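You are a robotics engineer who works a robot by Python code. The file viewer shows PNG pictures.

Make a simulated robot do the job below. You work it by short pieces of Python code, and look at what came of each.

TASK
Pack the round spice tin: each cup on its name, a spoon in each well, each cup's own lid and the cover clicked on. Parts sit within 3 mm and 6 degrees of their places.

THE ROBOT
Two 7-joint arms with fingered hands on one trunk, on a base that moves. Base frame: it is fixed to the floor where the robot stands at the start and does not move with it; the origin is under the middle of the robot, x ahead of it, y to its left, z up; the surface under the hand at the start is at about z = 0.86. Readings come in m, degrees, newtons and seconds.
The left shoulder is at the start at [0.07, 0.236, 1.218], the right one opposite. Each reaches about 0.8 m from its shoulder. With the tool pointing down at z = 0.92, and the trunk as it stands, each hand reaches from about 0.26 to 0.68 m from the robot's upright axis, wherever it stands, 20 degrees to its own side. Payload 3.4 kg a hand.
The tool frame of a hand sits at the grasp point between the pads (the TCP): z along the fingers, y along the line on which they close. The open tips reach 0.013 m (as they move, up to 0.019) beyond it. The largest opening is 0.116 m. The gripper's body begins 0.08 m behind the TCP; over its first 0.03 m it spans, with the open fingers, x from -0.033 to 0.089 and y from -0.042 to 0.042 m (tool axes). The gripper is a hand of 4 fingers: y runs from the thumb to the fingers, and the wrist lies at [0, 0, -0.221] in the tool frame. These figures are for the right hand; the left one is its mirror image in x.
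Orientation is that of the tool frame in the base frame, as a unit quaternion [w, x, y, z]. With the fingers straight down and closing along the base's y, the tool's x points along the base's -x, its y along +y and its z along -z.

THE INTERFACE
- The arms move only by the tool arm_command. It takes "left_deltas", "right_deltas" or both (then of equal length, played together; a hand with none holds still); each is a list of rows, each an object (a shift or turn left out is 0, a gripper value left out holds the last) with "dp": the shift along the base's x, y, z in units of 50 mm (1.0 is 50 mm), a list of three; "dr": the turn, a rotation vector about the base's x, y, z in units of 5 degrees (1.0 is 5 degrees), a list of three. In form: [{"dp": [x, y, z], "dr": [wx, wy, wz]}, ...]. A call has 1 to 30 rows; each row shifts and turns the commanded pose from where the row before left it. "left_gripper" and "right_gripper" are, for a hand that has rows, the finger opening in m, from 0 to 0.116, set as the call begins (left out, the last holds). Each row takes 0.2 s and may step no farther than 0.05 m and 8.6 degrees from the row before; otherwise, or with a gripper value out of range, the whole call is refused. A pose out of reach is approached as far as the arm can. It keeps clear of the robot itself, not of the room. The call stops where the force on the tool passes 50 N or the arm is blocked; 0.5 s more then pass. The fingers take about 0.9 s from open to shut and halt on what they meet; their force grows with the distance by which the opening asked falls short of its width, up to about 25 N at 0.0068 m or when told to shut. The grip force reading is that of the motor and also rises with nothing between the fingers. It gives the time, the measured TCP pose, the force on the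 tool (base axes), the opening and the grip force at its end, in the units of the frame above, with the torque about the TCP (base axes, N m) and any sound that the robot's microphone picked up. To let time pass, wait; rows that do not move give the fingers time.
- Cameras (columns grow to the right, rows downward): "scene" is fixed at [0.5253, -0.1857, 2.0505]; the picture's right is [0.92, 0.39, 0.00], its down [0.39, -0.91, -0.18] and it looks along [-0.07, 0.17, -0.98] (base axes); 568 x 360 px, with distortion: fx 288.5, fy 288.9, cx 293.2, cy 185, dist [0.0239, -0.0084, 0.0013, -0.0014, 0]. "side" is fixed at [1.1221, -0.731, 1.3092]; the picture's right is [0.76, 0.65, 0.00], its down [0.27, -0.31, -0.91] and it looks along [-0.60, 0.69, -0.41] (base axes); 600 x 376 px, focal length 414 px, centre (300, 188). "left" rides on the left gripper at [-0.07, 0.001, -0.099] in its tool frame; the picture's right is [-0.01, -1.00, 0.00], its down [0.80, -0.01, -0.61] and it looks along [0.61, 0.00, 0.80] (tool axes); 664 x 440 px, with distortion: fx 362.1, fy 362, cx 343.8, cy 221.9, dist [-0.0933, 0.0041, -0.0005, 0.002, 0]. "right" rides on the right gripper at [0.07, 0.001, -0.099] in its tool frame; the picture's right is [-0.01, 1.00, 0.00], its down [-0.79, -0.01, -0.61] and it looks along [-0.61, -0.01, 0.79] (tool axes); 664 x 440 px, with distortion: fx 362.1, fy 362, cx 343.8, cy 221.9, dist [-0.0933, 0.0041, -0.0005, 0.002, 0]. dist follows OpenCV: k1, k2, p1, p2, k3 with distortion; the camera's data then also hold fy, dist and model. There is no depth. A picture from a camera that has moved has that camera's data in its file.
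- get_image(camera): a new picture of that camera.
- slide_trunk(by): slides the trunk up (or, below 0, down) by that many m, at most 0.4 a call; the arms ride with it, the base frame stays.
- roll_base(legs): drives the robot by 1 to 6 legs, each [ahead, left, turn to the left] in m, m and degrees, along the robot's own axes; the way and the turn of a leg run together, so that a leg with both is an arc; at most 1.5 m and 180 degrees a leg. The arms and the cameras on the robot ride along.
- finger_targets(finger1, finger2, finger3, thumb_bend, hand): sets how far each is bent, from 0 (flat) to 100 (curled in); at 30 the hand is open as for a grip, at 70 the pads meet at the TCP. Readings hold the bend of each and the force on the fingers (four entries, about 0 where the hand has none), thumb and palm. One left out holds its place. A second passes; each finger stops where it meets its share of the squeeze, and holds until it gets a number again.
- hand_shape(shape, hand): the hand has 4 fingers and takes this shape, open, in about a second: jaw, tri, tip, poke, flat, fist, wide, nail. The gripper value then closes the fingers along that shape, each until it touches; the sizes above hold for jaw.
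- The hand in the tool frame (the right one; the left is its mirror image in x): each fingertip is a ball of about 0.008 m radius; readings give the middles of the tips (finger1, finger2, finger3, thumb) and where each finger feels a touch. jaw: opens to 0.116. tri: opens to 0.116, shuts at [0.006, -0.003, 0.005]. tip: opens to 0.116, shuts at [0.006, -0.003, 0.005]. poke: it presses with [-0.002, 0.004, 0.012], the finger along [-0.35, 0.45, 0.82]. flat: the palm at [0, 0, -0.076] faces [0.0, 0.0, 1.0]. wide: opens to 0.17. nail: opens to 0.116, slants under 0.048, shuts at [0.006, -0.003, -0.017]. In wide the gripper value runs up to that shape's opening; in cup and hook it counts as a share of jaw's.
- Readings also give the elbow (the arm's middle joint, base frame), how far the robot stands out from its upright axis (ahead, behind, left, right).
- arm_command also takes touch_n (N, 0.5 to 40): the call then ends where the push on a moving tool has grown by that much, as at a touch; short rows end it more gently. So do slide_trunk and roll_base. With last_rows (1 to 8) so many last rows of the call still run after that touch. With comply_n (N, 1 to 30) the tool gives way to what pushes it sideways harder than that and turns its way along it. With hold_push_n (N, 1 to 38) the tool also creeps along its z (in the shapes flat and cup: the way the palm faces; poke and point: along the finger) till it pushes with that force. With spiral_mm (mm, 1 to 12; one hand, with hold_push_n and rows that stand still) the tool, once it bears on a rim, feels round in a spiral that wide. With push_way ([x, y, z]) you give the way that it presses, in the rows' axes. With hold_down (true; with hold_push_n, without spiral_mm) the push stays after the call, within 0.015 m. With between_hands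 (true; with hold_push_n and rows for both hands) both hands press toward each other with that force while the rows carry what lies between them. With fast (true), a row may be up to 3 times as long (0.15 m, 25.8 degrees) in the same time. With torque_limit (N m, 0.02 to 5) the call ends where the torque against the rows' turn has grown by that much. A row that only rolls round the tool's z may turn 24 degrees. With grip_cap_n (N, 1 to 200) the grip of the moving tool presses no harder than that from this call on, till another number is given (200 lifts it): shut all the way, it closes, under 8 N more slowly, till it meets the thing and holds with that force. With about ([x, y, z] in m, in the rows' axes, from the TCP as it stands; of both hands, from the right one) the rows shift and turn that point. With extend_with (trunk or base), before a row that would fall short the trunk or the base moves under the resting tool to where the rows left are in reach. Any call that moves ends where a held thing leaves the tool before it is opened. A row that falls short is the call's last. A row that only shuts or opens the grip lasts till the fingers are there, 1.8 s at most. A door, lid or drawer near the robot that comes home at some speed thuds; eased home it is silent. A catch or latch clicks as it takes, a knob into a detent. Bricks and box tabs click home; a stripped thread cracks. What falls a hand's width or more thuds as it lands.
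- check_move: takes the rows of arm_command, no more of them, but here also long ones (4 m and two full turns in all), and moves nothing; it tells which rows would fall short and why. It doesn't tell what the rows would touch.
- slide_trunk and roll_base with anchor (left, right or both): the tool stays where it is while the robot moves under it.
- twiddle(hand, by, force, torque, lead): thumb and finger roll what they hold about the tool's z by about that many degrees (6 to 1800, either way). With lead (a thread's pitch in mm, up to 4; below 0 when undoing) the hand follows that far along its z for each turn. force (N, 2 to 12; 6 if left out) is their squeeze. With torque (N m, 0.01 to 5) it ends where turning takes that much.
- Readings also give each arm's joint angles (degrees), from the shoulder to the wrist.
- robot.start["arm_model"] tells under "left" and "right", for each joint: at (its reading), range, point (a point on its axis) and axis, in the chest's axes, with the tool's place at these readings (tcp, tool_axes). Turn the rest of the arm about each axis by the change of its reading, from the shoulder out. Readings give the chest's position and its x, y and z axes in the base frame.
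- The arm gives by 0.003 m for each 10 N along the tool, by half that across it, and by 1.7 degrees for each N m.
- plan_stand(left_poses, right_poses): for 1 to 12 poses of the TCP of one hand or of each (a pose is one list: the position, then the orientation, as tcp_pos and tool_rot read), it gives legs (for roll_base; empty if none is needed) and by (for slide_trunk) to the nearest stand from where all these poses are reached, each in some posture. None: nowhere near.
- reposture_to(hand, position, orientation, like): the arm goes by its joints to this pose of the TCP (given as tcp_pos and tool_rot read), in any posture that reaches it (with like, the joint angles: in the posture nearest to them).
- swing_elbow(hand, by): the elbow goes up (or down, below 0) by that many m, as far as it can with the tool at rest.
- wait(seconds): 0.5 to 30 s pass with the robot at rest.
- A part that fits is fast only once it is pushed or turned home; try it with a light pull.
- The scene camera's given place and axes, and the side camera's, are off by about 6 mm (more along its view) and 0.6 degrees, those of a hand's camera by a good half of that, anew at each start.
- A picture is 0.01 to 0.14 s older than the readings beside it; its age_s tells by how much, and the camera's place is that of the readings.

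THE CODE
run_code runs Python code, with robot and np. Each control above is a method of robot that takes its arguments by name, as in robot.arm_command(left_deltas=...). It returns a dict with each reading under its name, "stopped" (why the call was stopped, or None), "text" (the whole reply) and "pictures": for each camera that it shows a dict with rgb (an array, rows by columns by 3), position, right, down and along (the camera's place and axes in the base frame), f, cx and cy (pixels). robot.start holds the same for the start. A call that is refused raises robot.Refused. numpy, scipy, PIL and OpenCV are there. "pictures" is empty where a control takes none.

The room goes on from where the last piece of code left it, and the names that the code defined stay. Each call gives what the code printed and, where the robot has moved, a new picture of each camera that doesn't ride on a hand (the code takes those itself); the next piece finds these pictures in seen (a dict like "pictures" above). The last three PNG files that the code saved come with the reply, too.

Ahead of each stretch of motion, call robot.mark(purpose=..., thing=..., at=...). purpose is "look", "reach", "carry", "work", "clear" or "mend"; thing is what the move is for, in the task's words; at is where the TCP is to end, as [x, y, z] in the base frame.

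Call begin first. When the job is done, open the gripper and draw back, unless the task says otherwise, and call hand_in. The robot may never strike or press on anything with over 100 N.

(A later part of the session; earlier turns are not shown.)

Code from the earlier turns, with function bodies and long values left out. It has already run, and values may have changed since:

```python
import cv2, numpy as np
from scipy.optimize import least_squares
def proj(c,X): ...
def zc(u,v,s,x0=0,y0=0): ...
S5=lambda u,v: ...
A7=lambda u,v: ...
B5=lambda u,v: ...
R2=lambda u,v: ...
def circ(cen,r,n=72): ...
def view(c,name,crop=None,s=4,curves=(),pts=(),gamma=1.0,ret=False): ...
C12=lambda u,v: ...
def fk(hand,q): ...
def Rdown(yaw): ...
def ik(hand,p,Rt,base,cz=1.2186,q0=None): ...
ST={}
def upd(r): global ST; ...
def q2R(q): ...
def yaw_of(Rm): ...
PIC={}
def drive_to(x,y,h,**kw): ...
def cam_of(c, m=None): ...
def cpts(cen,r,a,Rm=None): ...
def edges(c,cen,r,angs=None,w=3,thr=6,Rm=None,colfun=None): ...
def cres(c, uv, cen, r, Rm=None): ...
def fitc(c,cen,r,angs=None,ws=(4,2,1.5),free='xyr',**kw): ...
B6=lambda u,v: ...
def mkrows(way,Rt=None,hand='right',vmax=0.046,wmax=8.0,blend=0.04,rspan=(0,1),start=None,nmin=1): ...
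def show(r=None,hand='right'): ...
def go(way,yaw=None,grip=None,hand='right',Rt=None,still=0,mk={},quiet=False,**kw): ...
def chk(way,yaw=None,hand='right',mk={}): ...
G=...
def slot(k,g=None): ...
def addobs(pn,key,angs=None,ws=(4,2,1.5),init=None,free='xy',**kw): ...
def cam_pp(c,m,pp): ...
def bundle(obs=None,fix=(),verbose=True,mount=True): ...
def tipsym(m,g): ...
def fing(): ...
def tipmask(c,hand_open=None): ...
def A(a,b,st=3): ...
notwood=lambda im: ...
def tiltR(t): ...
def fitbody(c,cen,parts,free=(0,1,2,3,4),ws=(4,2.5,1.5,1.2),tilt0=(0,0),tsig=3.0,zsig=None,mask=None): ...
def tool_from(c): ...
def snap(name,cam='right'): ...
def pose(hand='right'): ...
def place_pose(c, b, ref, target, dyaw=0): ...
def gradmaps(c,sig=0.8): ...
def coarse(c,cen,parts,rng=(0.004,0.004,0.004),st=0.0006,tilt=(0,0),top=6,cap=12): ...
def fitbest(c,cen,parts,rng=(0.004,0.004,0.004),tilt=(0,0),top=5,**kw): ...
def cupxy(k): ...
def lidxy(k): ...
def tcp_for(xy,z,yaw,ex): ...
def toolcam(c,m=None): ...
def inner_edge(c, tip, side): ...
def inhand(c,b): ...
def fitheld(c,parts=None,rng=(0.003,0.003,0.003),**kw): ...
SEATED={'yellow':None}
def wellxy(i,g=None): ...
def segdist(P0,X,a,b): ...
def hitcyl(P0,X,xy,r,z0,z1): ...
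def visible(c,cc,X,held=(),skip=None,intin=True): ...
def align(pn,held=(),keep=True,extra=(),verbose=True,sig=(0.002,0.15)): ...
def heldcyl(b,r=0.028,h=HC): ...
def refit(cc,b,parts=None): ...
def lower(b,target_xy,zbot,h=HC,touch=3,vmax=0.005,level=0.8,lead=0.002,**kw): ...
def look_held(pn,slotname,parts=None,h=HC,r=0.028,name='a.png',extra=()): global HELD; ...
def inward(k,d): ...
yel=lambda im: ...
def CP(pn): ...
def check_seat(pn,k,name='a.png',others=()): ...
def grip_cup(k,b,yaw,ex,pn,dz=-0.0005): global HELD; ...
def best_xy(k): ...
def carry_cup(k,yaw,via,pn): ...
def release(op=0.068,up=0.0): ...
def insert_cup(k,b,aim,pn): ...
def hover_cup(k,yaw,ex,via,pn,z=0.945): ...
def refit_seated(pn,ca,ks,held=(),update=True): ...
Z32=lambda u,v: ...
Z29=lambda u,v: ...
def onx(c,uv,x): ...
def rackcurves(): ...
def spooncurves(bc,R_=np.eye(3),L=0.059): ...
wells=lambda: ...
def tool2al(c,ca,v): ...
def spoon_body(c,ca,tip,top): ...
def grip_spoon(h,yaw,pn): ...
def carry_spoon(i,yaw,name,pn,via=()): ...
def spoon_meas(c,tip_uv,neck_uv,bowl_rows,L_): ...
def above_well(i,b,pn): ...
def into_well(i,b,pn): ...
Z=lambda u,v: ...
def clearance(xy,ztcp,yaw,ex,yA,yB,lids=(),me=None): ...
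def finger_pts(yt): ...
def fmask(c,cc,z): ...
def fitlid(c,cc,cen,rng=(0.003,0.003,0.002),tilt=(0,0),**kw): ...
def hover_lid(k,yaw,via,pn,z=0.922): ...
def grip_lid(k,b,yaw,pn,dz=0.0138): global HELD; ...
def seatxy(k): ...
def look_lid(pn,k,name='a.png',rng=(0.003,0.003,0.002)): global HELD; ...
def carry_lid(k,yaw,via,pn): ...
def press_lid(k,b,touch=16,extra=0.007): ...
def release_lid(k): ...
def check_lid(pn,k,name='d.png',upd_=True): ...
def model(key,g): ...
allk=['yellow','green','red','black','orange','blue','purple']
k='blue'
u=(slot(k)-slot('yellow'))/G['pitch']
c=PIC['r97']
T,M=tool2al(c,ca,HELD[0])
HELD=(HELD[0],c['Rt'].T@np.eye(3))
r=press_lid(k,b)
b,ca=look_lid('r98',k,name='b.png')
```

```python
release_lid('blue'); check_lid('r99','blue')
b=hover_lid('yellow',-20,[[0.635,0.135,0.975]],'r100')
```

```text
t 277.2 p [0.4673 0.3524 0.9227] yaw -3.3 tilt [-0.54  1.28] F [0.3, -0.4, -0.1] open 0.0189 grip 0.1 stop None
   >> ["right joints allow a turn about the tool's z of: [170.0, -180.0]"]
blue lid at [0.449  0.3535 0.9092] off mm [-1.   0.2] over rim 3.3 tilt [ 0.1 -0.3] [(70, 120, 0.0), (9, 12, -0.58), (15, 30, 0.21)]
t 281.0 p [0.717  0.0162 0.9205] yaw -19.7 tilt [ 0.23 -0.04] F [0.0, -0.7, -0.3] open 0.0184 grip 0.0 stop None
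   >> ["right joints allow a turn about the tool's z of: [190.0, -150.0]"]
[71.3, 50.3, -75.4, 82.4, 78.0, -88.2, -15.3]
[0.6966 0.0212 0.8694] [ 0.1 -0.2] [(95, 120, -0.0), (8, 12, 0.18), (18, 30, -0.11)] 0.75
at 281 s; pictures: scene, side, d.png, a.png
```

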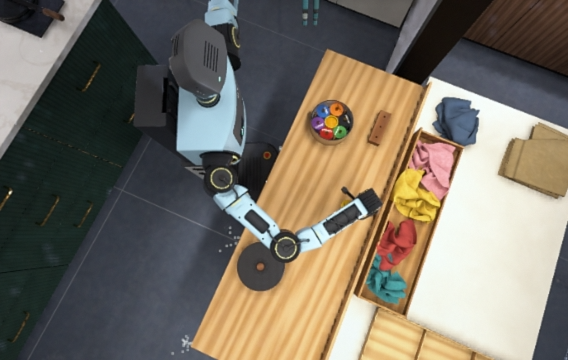

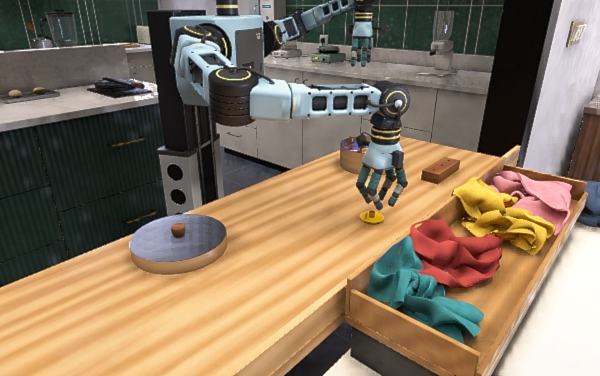

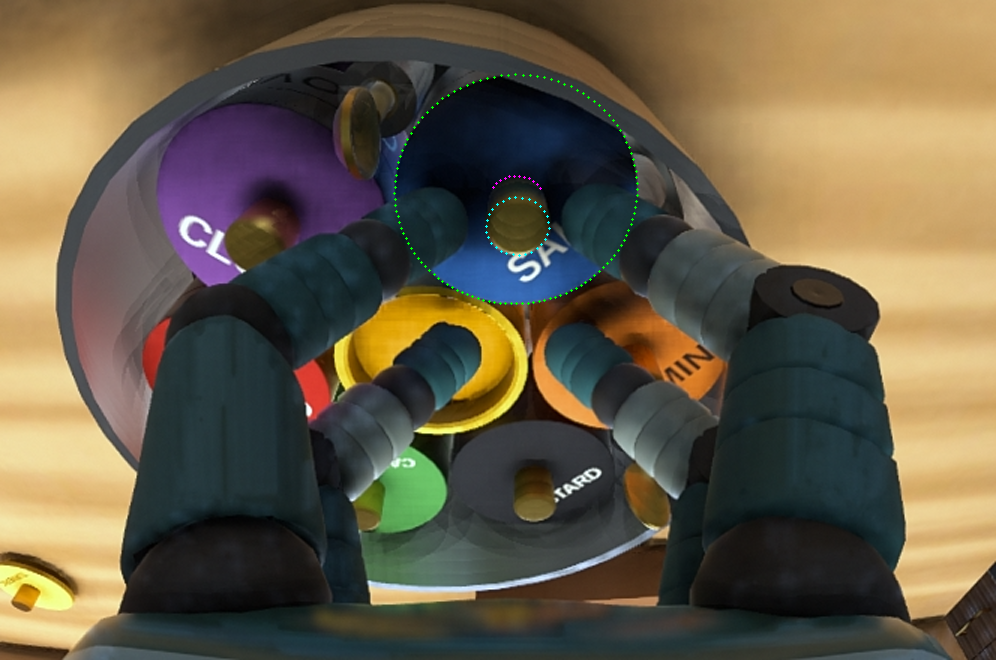

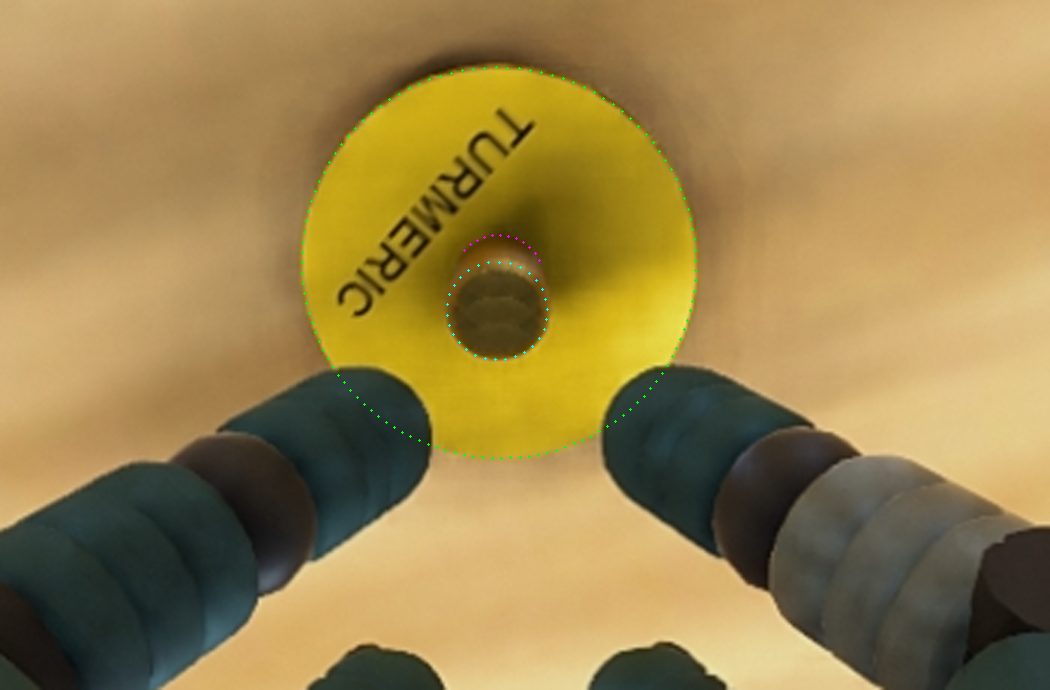

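```python
k='yellow'; b=grip_lid(k,b,-20,'r101',dz=0.015)
print(clearance(slot(k),0.9222,-31,0.019,0.017,0.017,lids=allk,me=k),clearance(slot(k),0.9222,-31,0.019,0.0125,0.006,lids=allk,me=k))
```

```text
t 282.1 p [0.7154 0.0148 0.8846] yaw -19.7 tilt [ 0.11 -0.02] F [0.2, -0.4, 0.1] open 0.0271 grip 0.1 stop None
   >> ["right joints allow a turn about the tool's z of: [190.0, -150.0]"]
in tool [19.9  1.1 15.8] [(80, 120, 0.01), (9, 12, -0.05), (17, 30, -0.42)]
t 283.4 p [0.7138 0.0153 0.884 ] yaw -19.7 tilt [ 0.23 -0.04] F [0.2, 0.0, -0.5] open 0.0078 grip 15.2 stop None
tips [[0.0195, 0.0113, 0.0053], [-0.0192, 0.0063, 0.004], [-0.0189, -0.0067, 0.0044], [0.0185, -0.0153, 0.004]] bend [68.0, 71.0, 71.0, 65.0] ff [3.2, 0.0, 0.1, 0.0, 3.2, 0.0] [('right_touch', [[0.0189, 0.0051, 0.0044], None, None, [0.0199, -0.0079, 0.0036]])]
held [18.9 -1.3 15.3] [ 0.3 -0.4] [(74, 120, 0.03), (6, 12, -0.65), (18, 30, -0.32)]
{'wall': np.float64(0.027950925617621126), 'spoon': np.float64(0.009014146400062858), 'knob': np.float64(0.011195776805556577)} {'wall': np.float64(0.02930270745978574), 'spoon': np.float64(0.010056468065703792), 'knob': np.float64(0.005888489263708285)}
at 283 s; pictures: scene, side, b.png, c.png
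```

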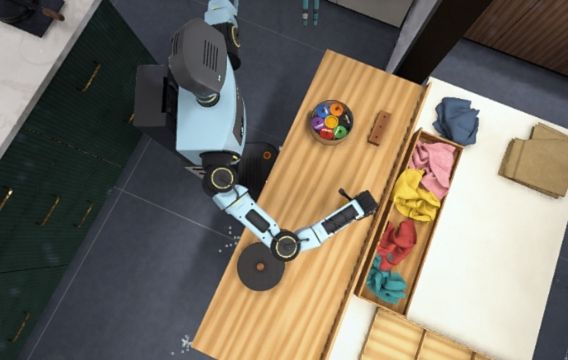

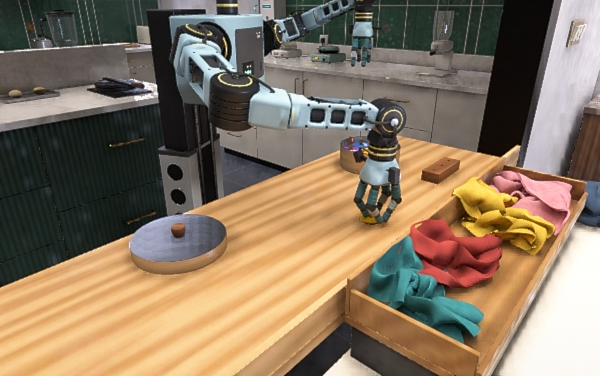

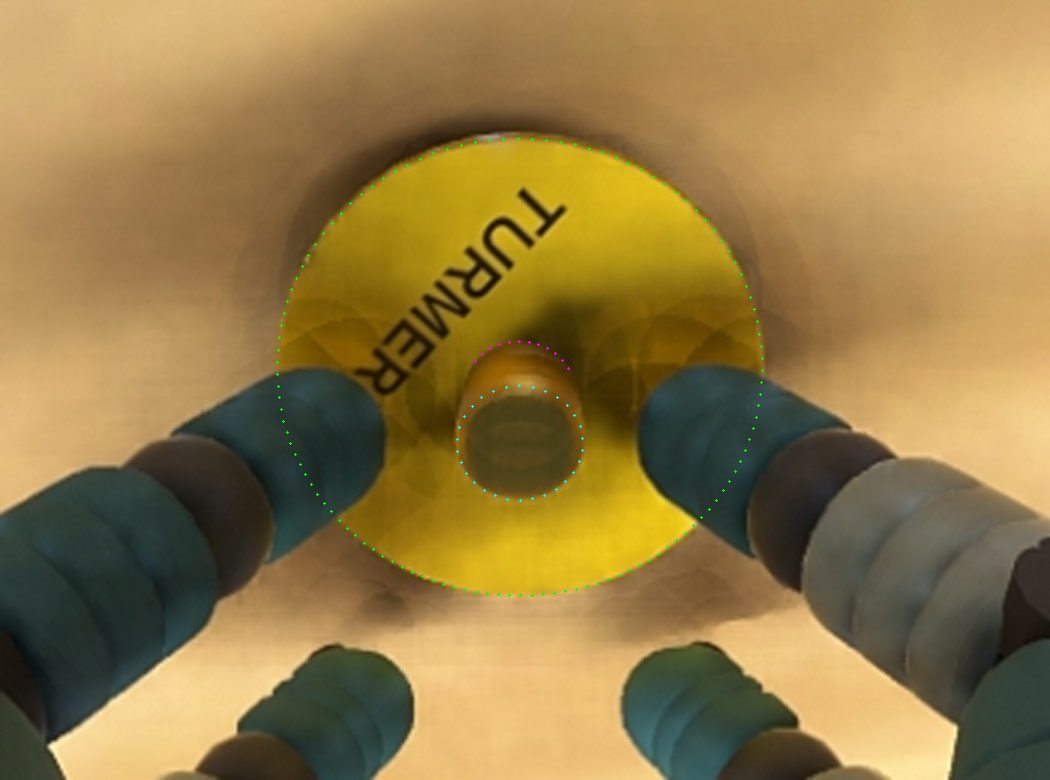

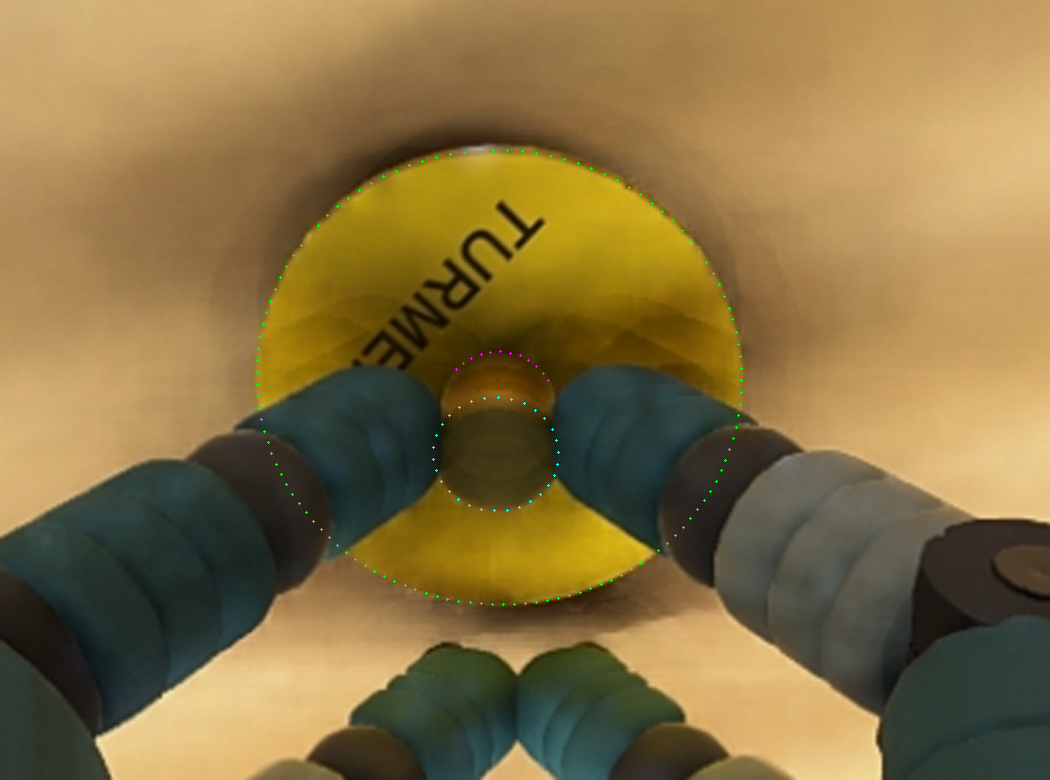

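```python
b,ca=carry_lid(k,-31,[[0.528,0.295,0.978]],'r102'); print(ST['right_joint angles'])
```

```text
t 287.3 p [0.5167 0.3177 0.9657] yaw -31.6 tilt [ 0.22 -0.06] F [0.1, -0.1, -1.3] open 0.0084 grip 14.8 stop None
   >> ["right joints allow a turn about the tool's z of: [140.0, -200.0]"]
tips [[0.0188, 0.0098, 0.0034], [-0.0188, 0.0052, 0.0026], [-0.0191, -0.0055, 0.0038], [0.0183, -0.0132, 0.0041]] bend [69.0, 72.0, 72.0, 65.0] ff [13.1, 0.1, 0.0, 0.0, 13.3, 0.0] [('right_touch', [[0.018, 0.0056, 0.0038], None, None, [0.0193, -0.0079, 0.0036]])]
r102 align mm [ 1.08 -0.1  -0.07] deg [ 0.02 -0.08 -0.05] [('tin', 72, 72, -0.16), ('yellow', 22, 42, 0.7), ('purple', 62, 72, 0.25), ('blue', 21, 26, 0.54), ('orange', 69, 69, 0.07), ('black', 43, 44, 0.0), ('green', 17, 18, 0.4), ('red', 38, 40, 0.29)]
lid top [0.5    0.3251 0.9525] tilt [-1.1  1.4] [(77, 120, 0.02), (8, 12, -0.25), (8, 30, -0.44)] err mm [ 0.45 -0.05] over rim 46.6 in tool [18.9 -1.1 14.2]
[77.6, 1.7, -79.1, 72.6, 74.6, -96.0, 34.6]
at 287 s; pictures: scene, side, a.png
```

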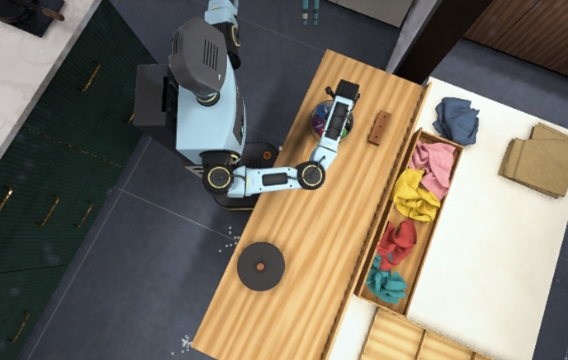

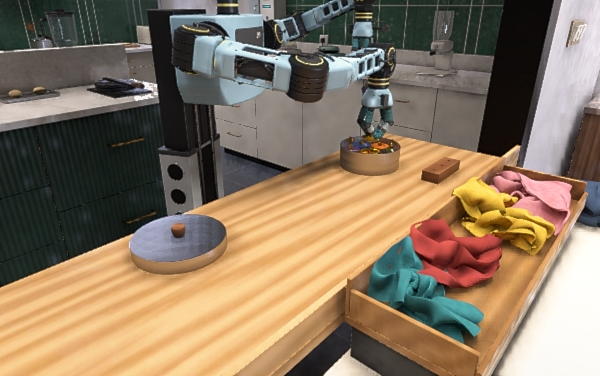

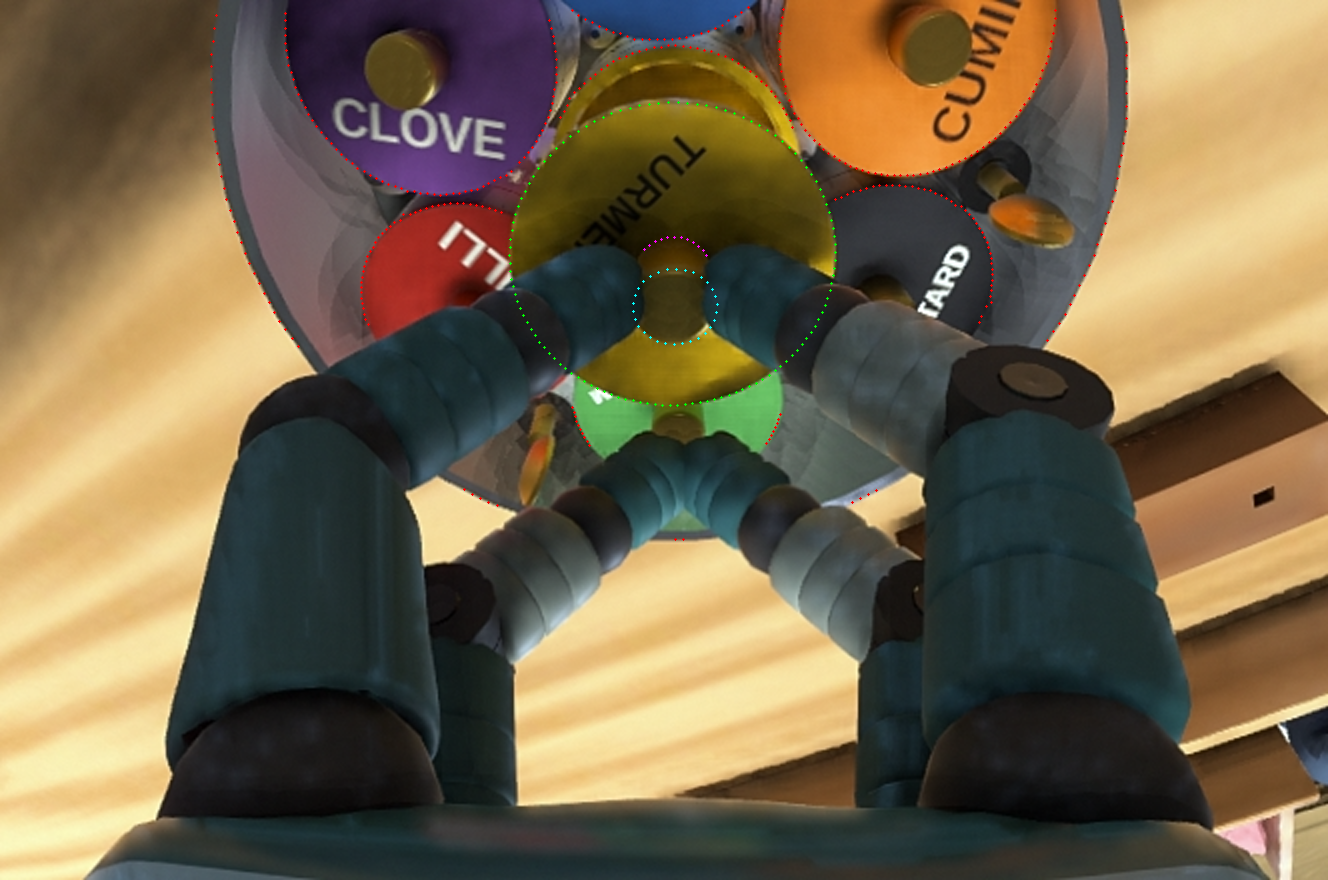

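```python
r=lower(b,seatxy(k),G['zseat']+0.0122,h=0,touch=2.5,level=2.2,lead=0.002); b,ca=look_lid('r103',k,name='b.png')
```

```text
shift [ -0.5   0.  -34.4] tilt 1.81
t 289.6 p [0.5152 0.3168 0.9289] yaw -31.6 tilt [ 0.22 -0.06] F [0.4, 0.1, -0.5] open 0.0084 grip 14.9 stop None
   >> ["right joints allow a turn about the tool's z of: [140.0, -200.0]"]
r103 align mm [-2.08  0.01 -0.89] deg [-0.14 -0.02  0.  ] [('tin', 83, 83, -0.16), ('yellow', 2, 29, 1.05), ('purple', 72, 83, 0.15), ('blue', 29, 34, 0.58), ('orange', 71, 75, 0.17), ('black', 41, 47, 0.29), ('green', 38, 43, -0.09), ('red', 46, 54, 0.31)]
lid top [0.4983 0.3247 0.9165] tilt [0.1 0.9] [(73, 120, 0.01), (8, 12, 0.04), (1, 30, -1.18)] err mm [-1.21 -0.42] over rim 10.6 in tool [18.9 -1.2 13.8]
at 290 s; pictures: scene, side, b.png
```

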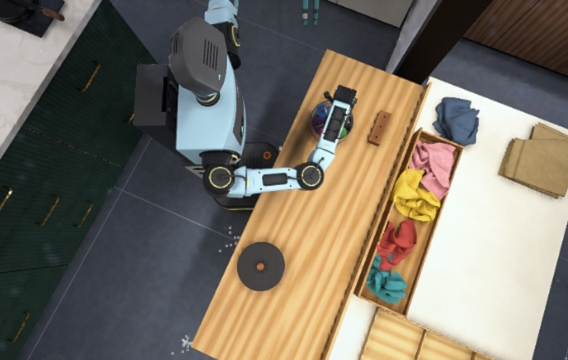

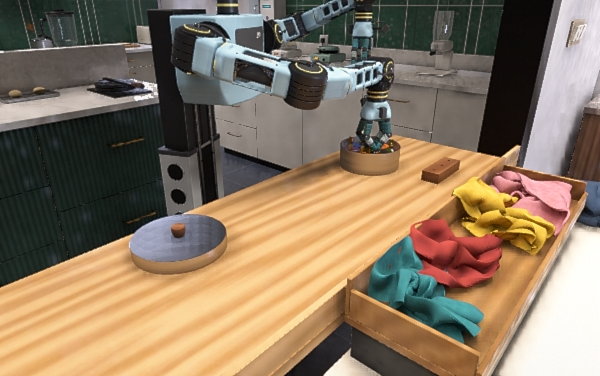

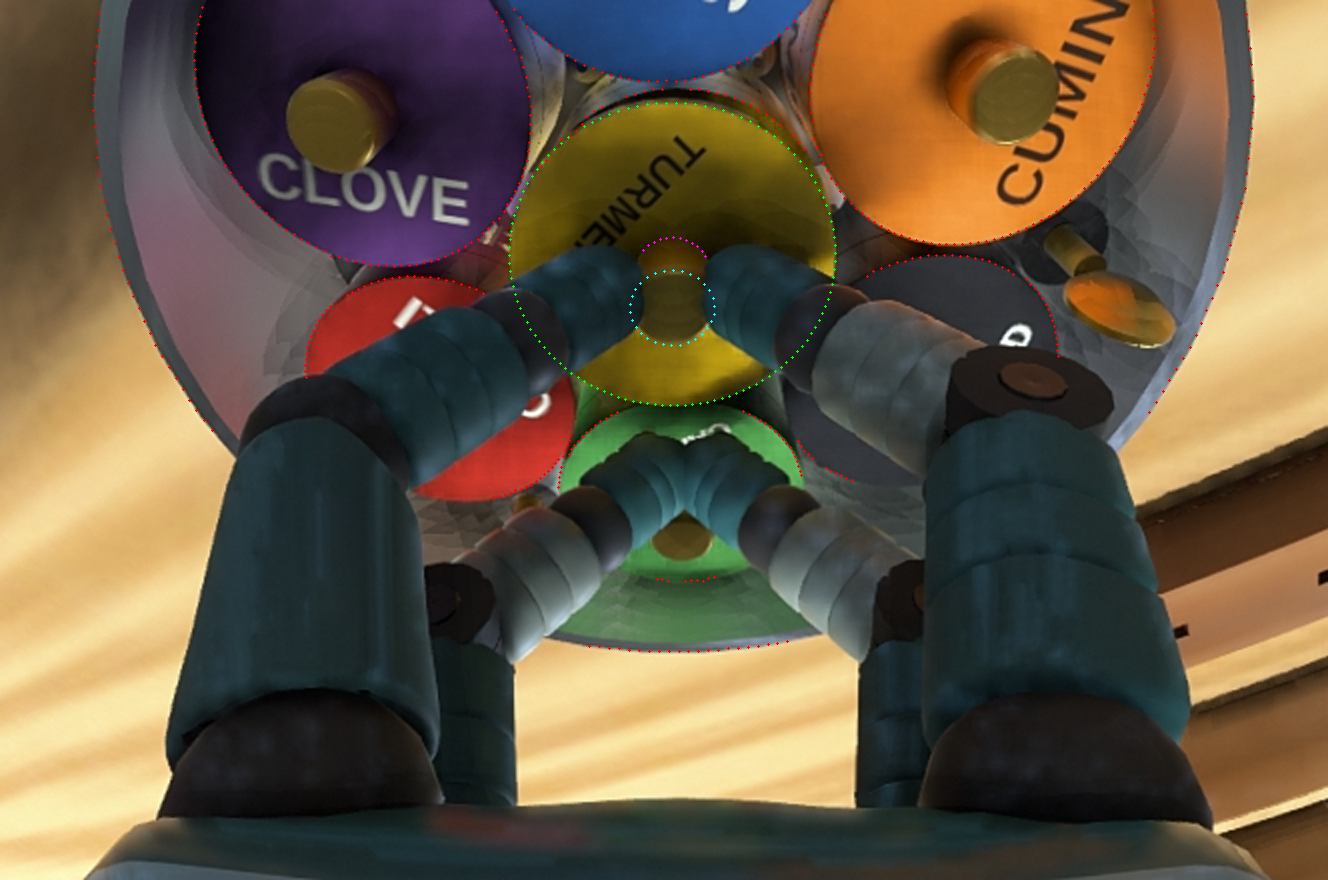

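```python
G['sx_yellow']-=0.00025; G['sy_yellow']+=0.00015
r=press_lid(k,b); print(r.get('heard'))
b,ca=look_lid('r104',k,name='b.png'); print('off slot',((b['top'][:2]-slot(k))*1e3).round(1))
```

```text
t 291.9 p [0.5163 0.319  0.9229] yaw -31.3 tilt [0.11 0.8 ] F [-0.1, -0.9, 4.2] open 0.0089 grip 15.4 stop stopped in row 9 (right hand): the force on the tool changed by as much as was asked; the commanded pose now lies on the row's line, as far along as the tool got
   >> ["right joints allow a turn about the tool's z of: [160.0, -200.0]", "stopped in row 9 (right hand): the force on the tool changed by as much as was asked; the commanded pose now lies on the row's line, as far along as the tool got"]
[0.05, 0.0, 0.0]
tips [[0.0193, 0.0093, 0.0043], [-0.0188, 0.0052, 0.0026], [-0.0191, -0.0055, 0.0038], [0.0191, -0.0138, 0.004]] bend [69.0, 72.0, 72.0, 65.0] ff [18.1, 0.1, 0.0, 0.0, 14.4, 0.0] [('right_touch', [[0.0183, 0.0064, 0.0064], None, None, [0.0195, -0.0093, 0.0028]])]
None
r104 align mm [-0.42 -0.12  0.6 ] deg [-0.08 -0.15 -0.02] [('tin', 88, 88, -0.14), ('purple', 75, 84, 0.19), ('blue', 31, 34, 0.34), ('orange', 74, 76, 0.07), ('black', 29, 45, 0.29), ('green', 32, 41, 0.1), ('red', 35, 46, 0.34)]
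lid top [0.4993 0.3256 0.9109] tilt [ 1.7 -2.4] [(83, 120, 0.02), (9, 12, 0.09), (3, 30, -1.09)] err mm [-0.02  0.36] over rim 5.0 in tool [18.4 -1.4 13.7]
off slot [-0.2  1.6]
at 292 s; pictures: scene, side, b.png
```

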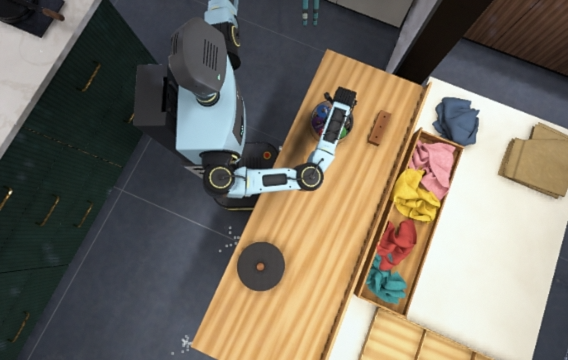

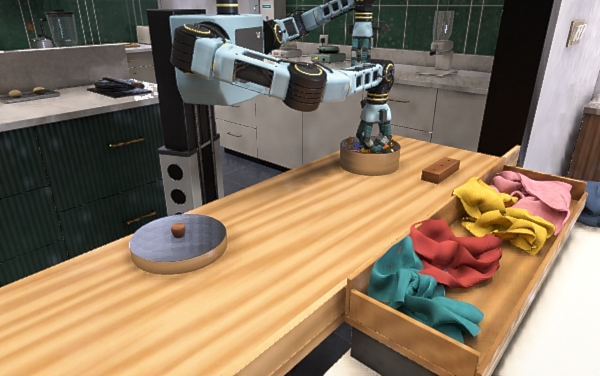

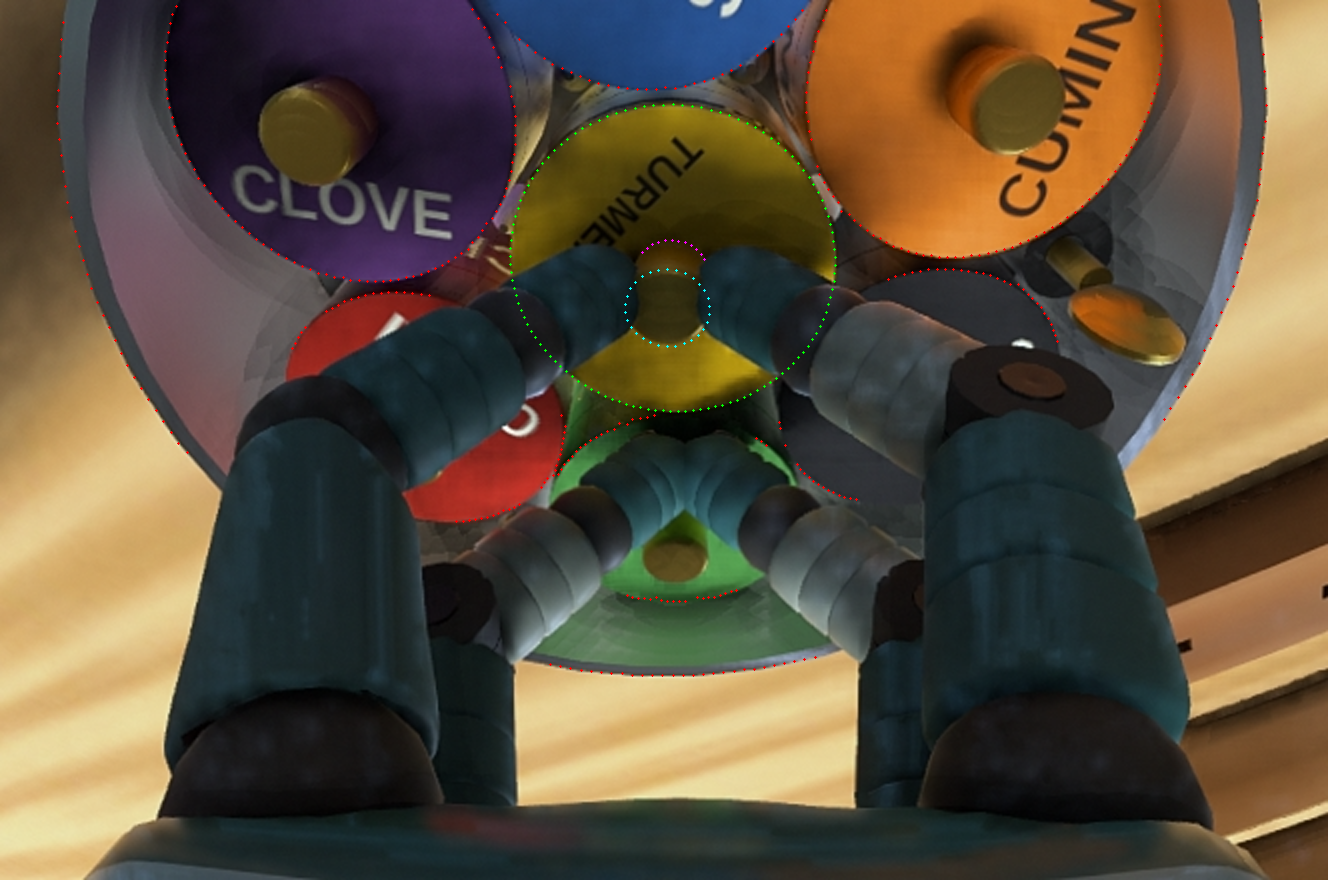

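```python
p,_=pose()
robot.mark(purpose='work',thing='the turmeric lid (press it home)',at=(p+[-0.0003,-0.0005,-0.002]).tolist())
rows=[dict(dp=[-0.0003/0.05,-0.0005/0.05,-0.0005/0.05])]+[dict(dp=[0,0,-0.0015/0.05])]*6
r=upd(robot.arm_command(right_deltas=rows,touch_n=19)); show(r); print(ST['right_moment']); fing(); print(r.get('heard'))
b,ca=look_lid('r105',k,name='b.png'); print('off slot',((b['top'][:2]-slot(k))*1e3).round(1))
```

```text
t 294.3 p [0.516  0.3179 0.9227] yaw -31.3 tilt [-0.38  0.34] F [-0.9, -1.7, 4.5] open 0.0092 grip 15.3 stop stopped in row 7 (right hand): the force on the tool changed by as much as was asked; the commanded pose now lies on the row's line, as far along as the tool got
   >> ["right joints allow a turn about the tool's z of: [160.0, -200.0]", 'heard: snap', "stopped in row 7 (right hand): the force on the tool changed by as much as was asked; the commanded pose now lies on the row's line, as far along as the tool got"]
[0.03, 0.06, 0.02]
tips [[0.019, 0.0093, 0.0027], [-0.0188, 0.0052, 0.0026], [-0.0191, -0.0055, 0.0038], [0.0191, -0.0138, 0.004]] bend [70.0, 72.0, 72.0, 65.0] ff [17.5, 0.1, 0.1, 0.0, 15.8, 0.1] [('right_touch', [[0.0186, 0.0043, 0.0047], None, None, [0.019, -0.0086, 0.0028]])]
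snap
r105 align mm [0.95 0.2  0.47] deg [-0.14 -0.12  0.03] [('tin', 91, 91, -0.21), ('purple', 75, 78, 0.16), ('blue', 24, 29, 0.5), ('orange', 76, 78, 0.16), ('black', 6, 12, -0.25), ('green', 6, 19, 0.74), ('red', 25, 31, 0.45)]
lid top [0.4977 0.3247 0.9107] tilt [ 1.5 -2.1] [(80, 120, 0.02), (8, 12, 0.06), (3, 30, -0.96)] err mm [-1.62 -0.56] over rim 4.8 in tool [18.4 -1.6 13.1]
off slot [-1.8  0.7]
at 294 s; pictures: scene, side, b.png
```

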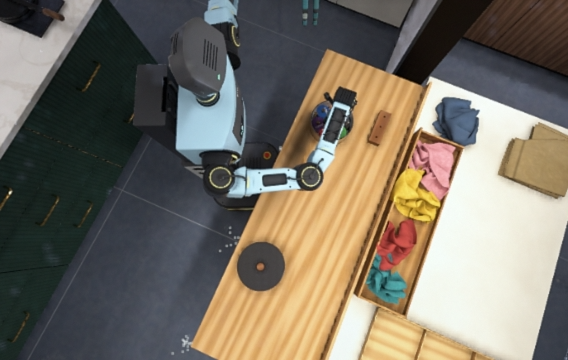

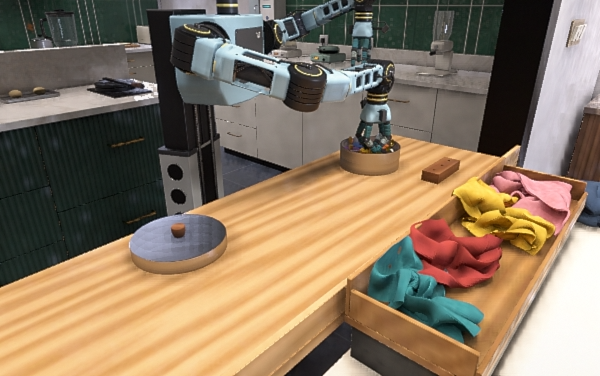

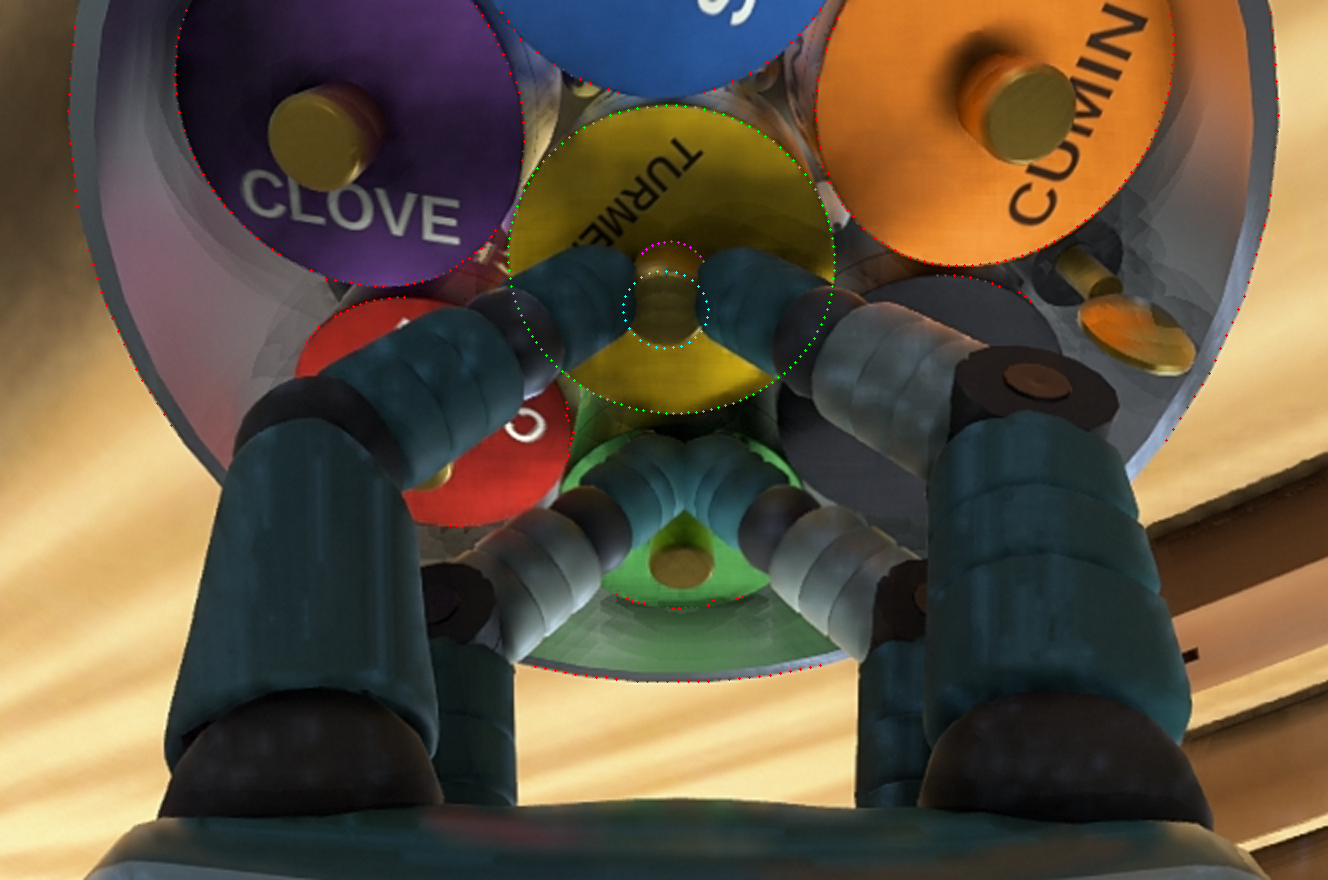

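```python
c=PIC['r105']; view(cam_of(c),'a.png',(220,20,460,240),5,gamma=0.6)
c=PIC['r102']; view(cam_of(c),'b.png',(220,0,460,130),5,gamma=0.6)
c=PIC['r99']; view(cam_of(c),'c.png',(200,170,400,310),6,gamma=0.8)
```

```text
at 294 s; pictures: a.png, b.png, c.png
```

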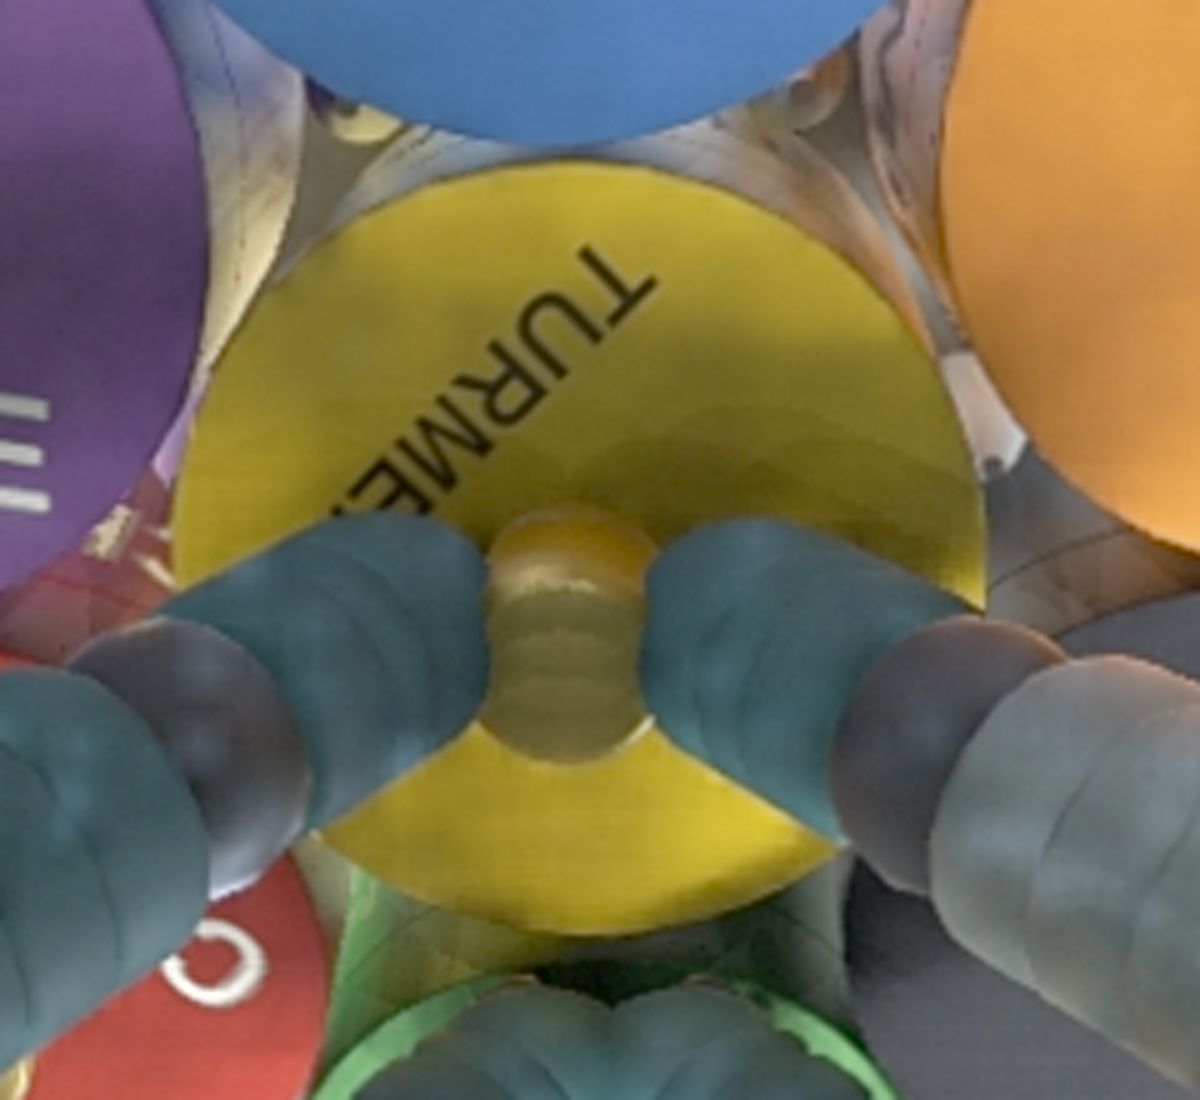

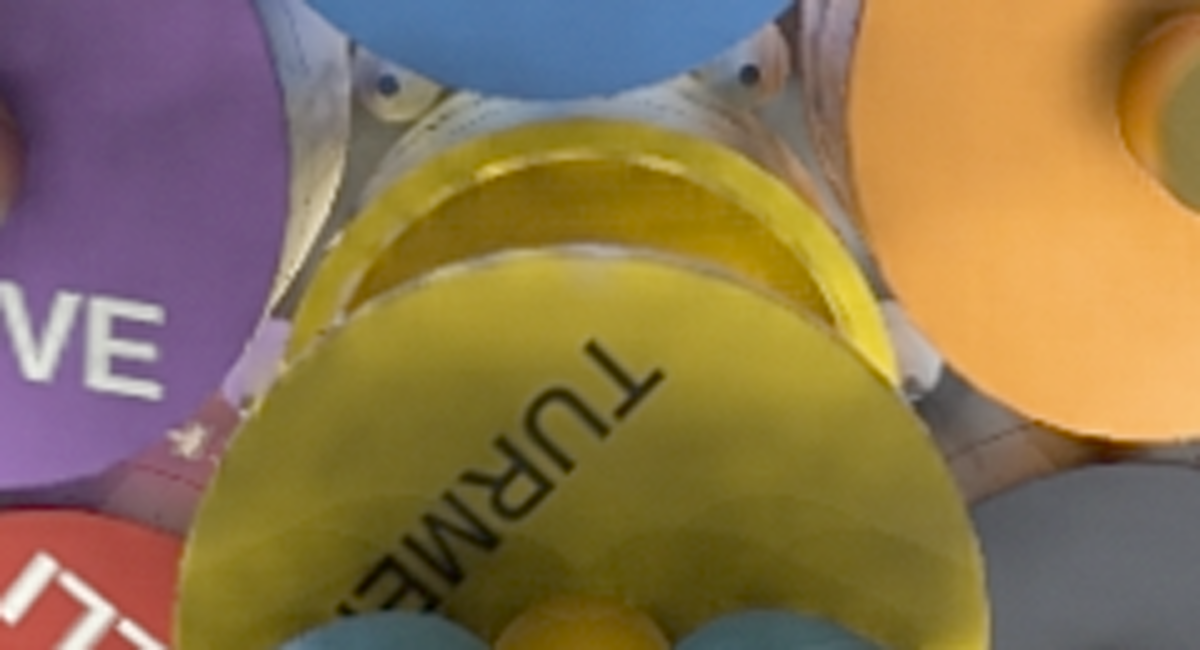

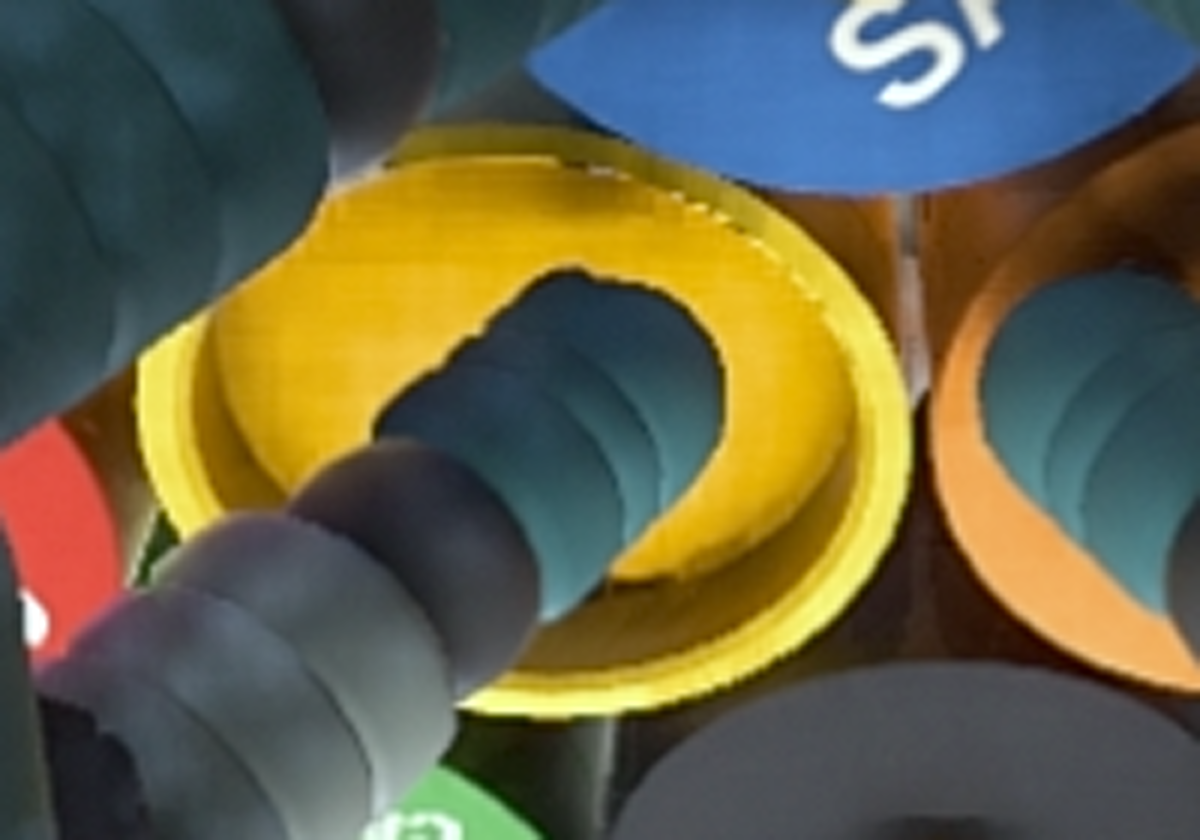

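```python
S0=dict(SEATED); DATA=[]
for pn,lids in (('r73',['green','red']),('r80',['green','red','black']),('r86',['green','red','black','orange']),('r93',['green','red','black','orange','purple']),('r99',['green','red','black','orange','purple','blue']),('r102',['green','red','black','orange','purple','blue'])):
    for j in SEATED: SEATED[j]='lid' if j in lids else None
    c=PIC[pn]; held=[((0.5,0.3251),0.028,0.9495,0.9525)] if pn=='r102' else []
    ca,E=align(pn,held,extra=[('slid',j) for j in lids],keep=False,verbose=False)
    cen=np.r_[seatxy('yellow'),G['zseat']]; a=A(0,360,3); X=cpts(cen,0.028,a)
    ok=fmask(c,ca,cen[2])(proj(ca,X))
    for j in lids: ok&=~hitcyl(ca['position'],X,seatxy(j),0.0285,0.905,0.909)
    for xy,r_,z0,z1 in held: ok&=~hitcyl(ca['position'],X,np.array(xy),r_+0.001,z0,z1)
    e=edges(ca,cen,0.028,a[ok],2.5,thr=4,colfun=yel); DATA.append((pn,ca,e))
SEATED.update(S0)
def f(y,D): return np.concatenate([cres(ca,e,y[:3],G['rcup'],tiltR(y[3:])) for _,ca,e in D])
for D in [DATA]+[[d] for d in DATA]:
    s=least_squares(f,np.r_[seatxy('yellow'),G['zseat'],0,0],args=(D,),loss='cauchy',f_scale=0.35,x_scale=[1e-3]*3+[1e-2]*2)
    print([d[0] for d in D],((s.x[:2]-slot('yellow'))*1e3).round(1),round((s.x[2]-G['zseat'])*1e3,1),np.degrees(s.x[3:]).round(1),(np.abs(s.fun)<0.7).sum(),len(s.fun))
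```

```text
['r73', 'r80', 'r86', 'r93', 'r99', 'r102'] [-0.1  1.5] 0.1 [-0. -0.] 332 345
['r73'] [-0.1  1.6] -0.0 [0.1 0.3] 78 79
['r80'] [0.1 1.8] 0.3 [-0.2 -0.8] 55 60
['r86'] [0.  1.6] 0.3 [0.2 0. ] 53 54
['r93'] [-6.3  1.1] 5.7 [-4.   1.2] 30 32
['r99'] [-0.2  1.5] 0.2 [-0.2  0.1] 70 73
['r102'] [-0.3  1.5] -3.0 [3.2 5.6] 47 47
at 294 s; pictures: none, as the robot has not moved
```

```python
release_lid('yellow'); b=check_lid('r106','yellow',upd_=False); fing()
```

```text
t 295.3 p [0.5158 0.3177 0.9227] yaw -31.5 tilt [-0.08  0.14] F [0.2, 0.0, -0.4] open 0.0146 grip 0.1 stop None
   >> ["right joints allow a turn about the tool's z of: [160.0, -200.0]"]
yellow lid at [0.4991 0.3253 0.9098] off mm [-0.4  1.3] over rim 3.9 tilt [ 0.8 -0. ] [(83, 120, -0.01), (5, 12, -0.38), (8, 30, -0.54)]
tips [[0.0185, 0.0142, 0.0038], [-0.0189, 0.0094, 0.0042], [-0.0189, -0.0092, 0.0044], [0.018, -0.0157, 0.0042]] bend [66.0, 70.0, 69.0, 63.0] ff [0.2, 0.1, 0.1, 0.0, 0.0, 0.0] [('right_touch', [[0.0188, 0.007, 0.0033], None, None, None])]
at 295 s; pictures: scene, side, d.png
```

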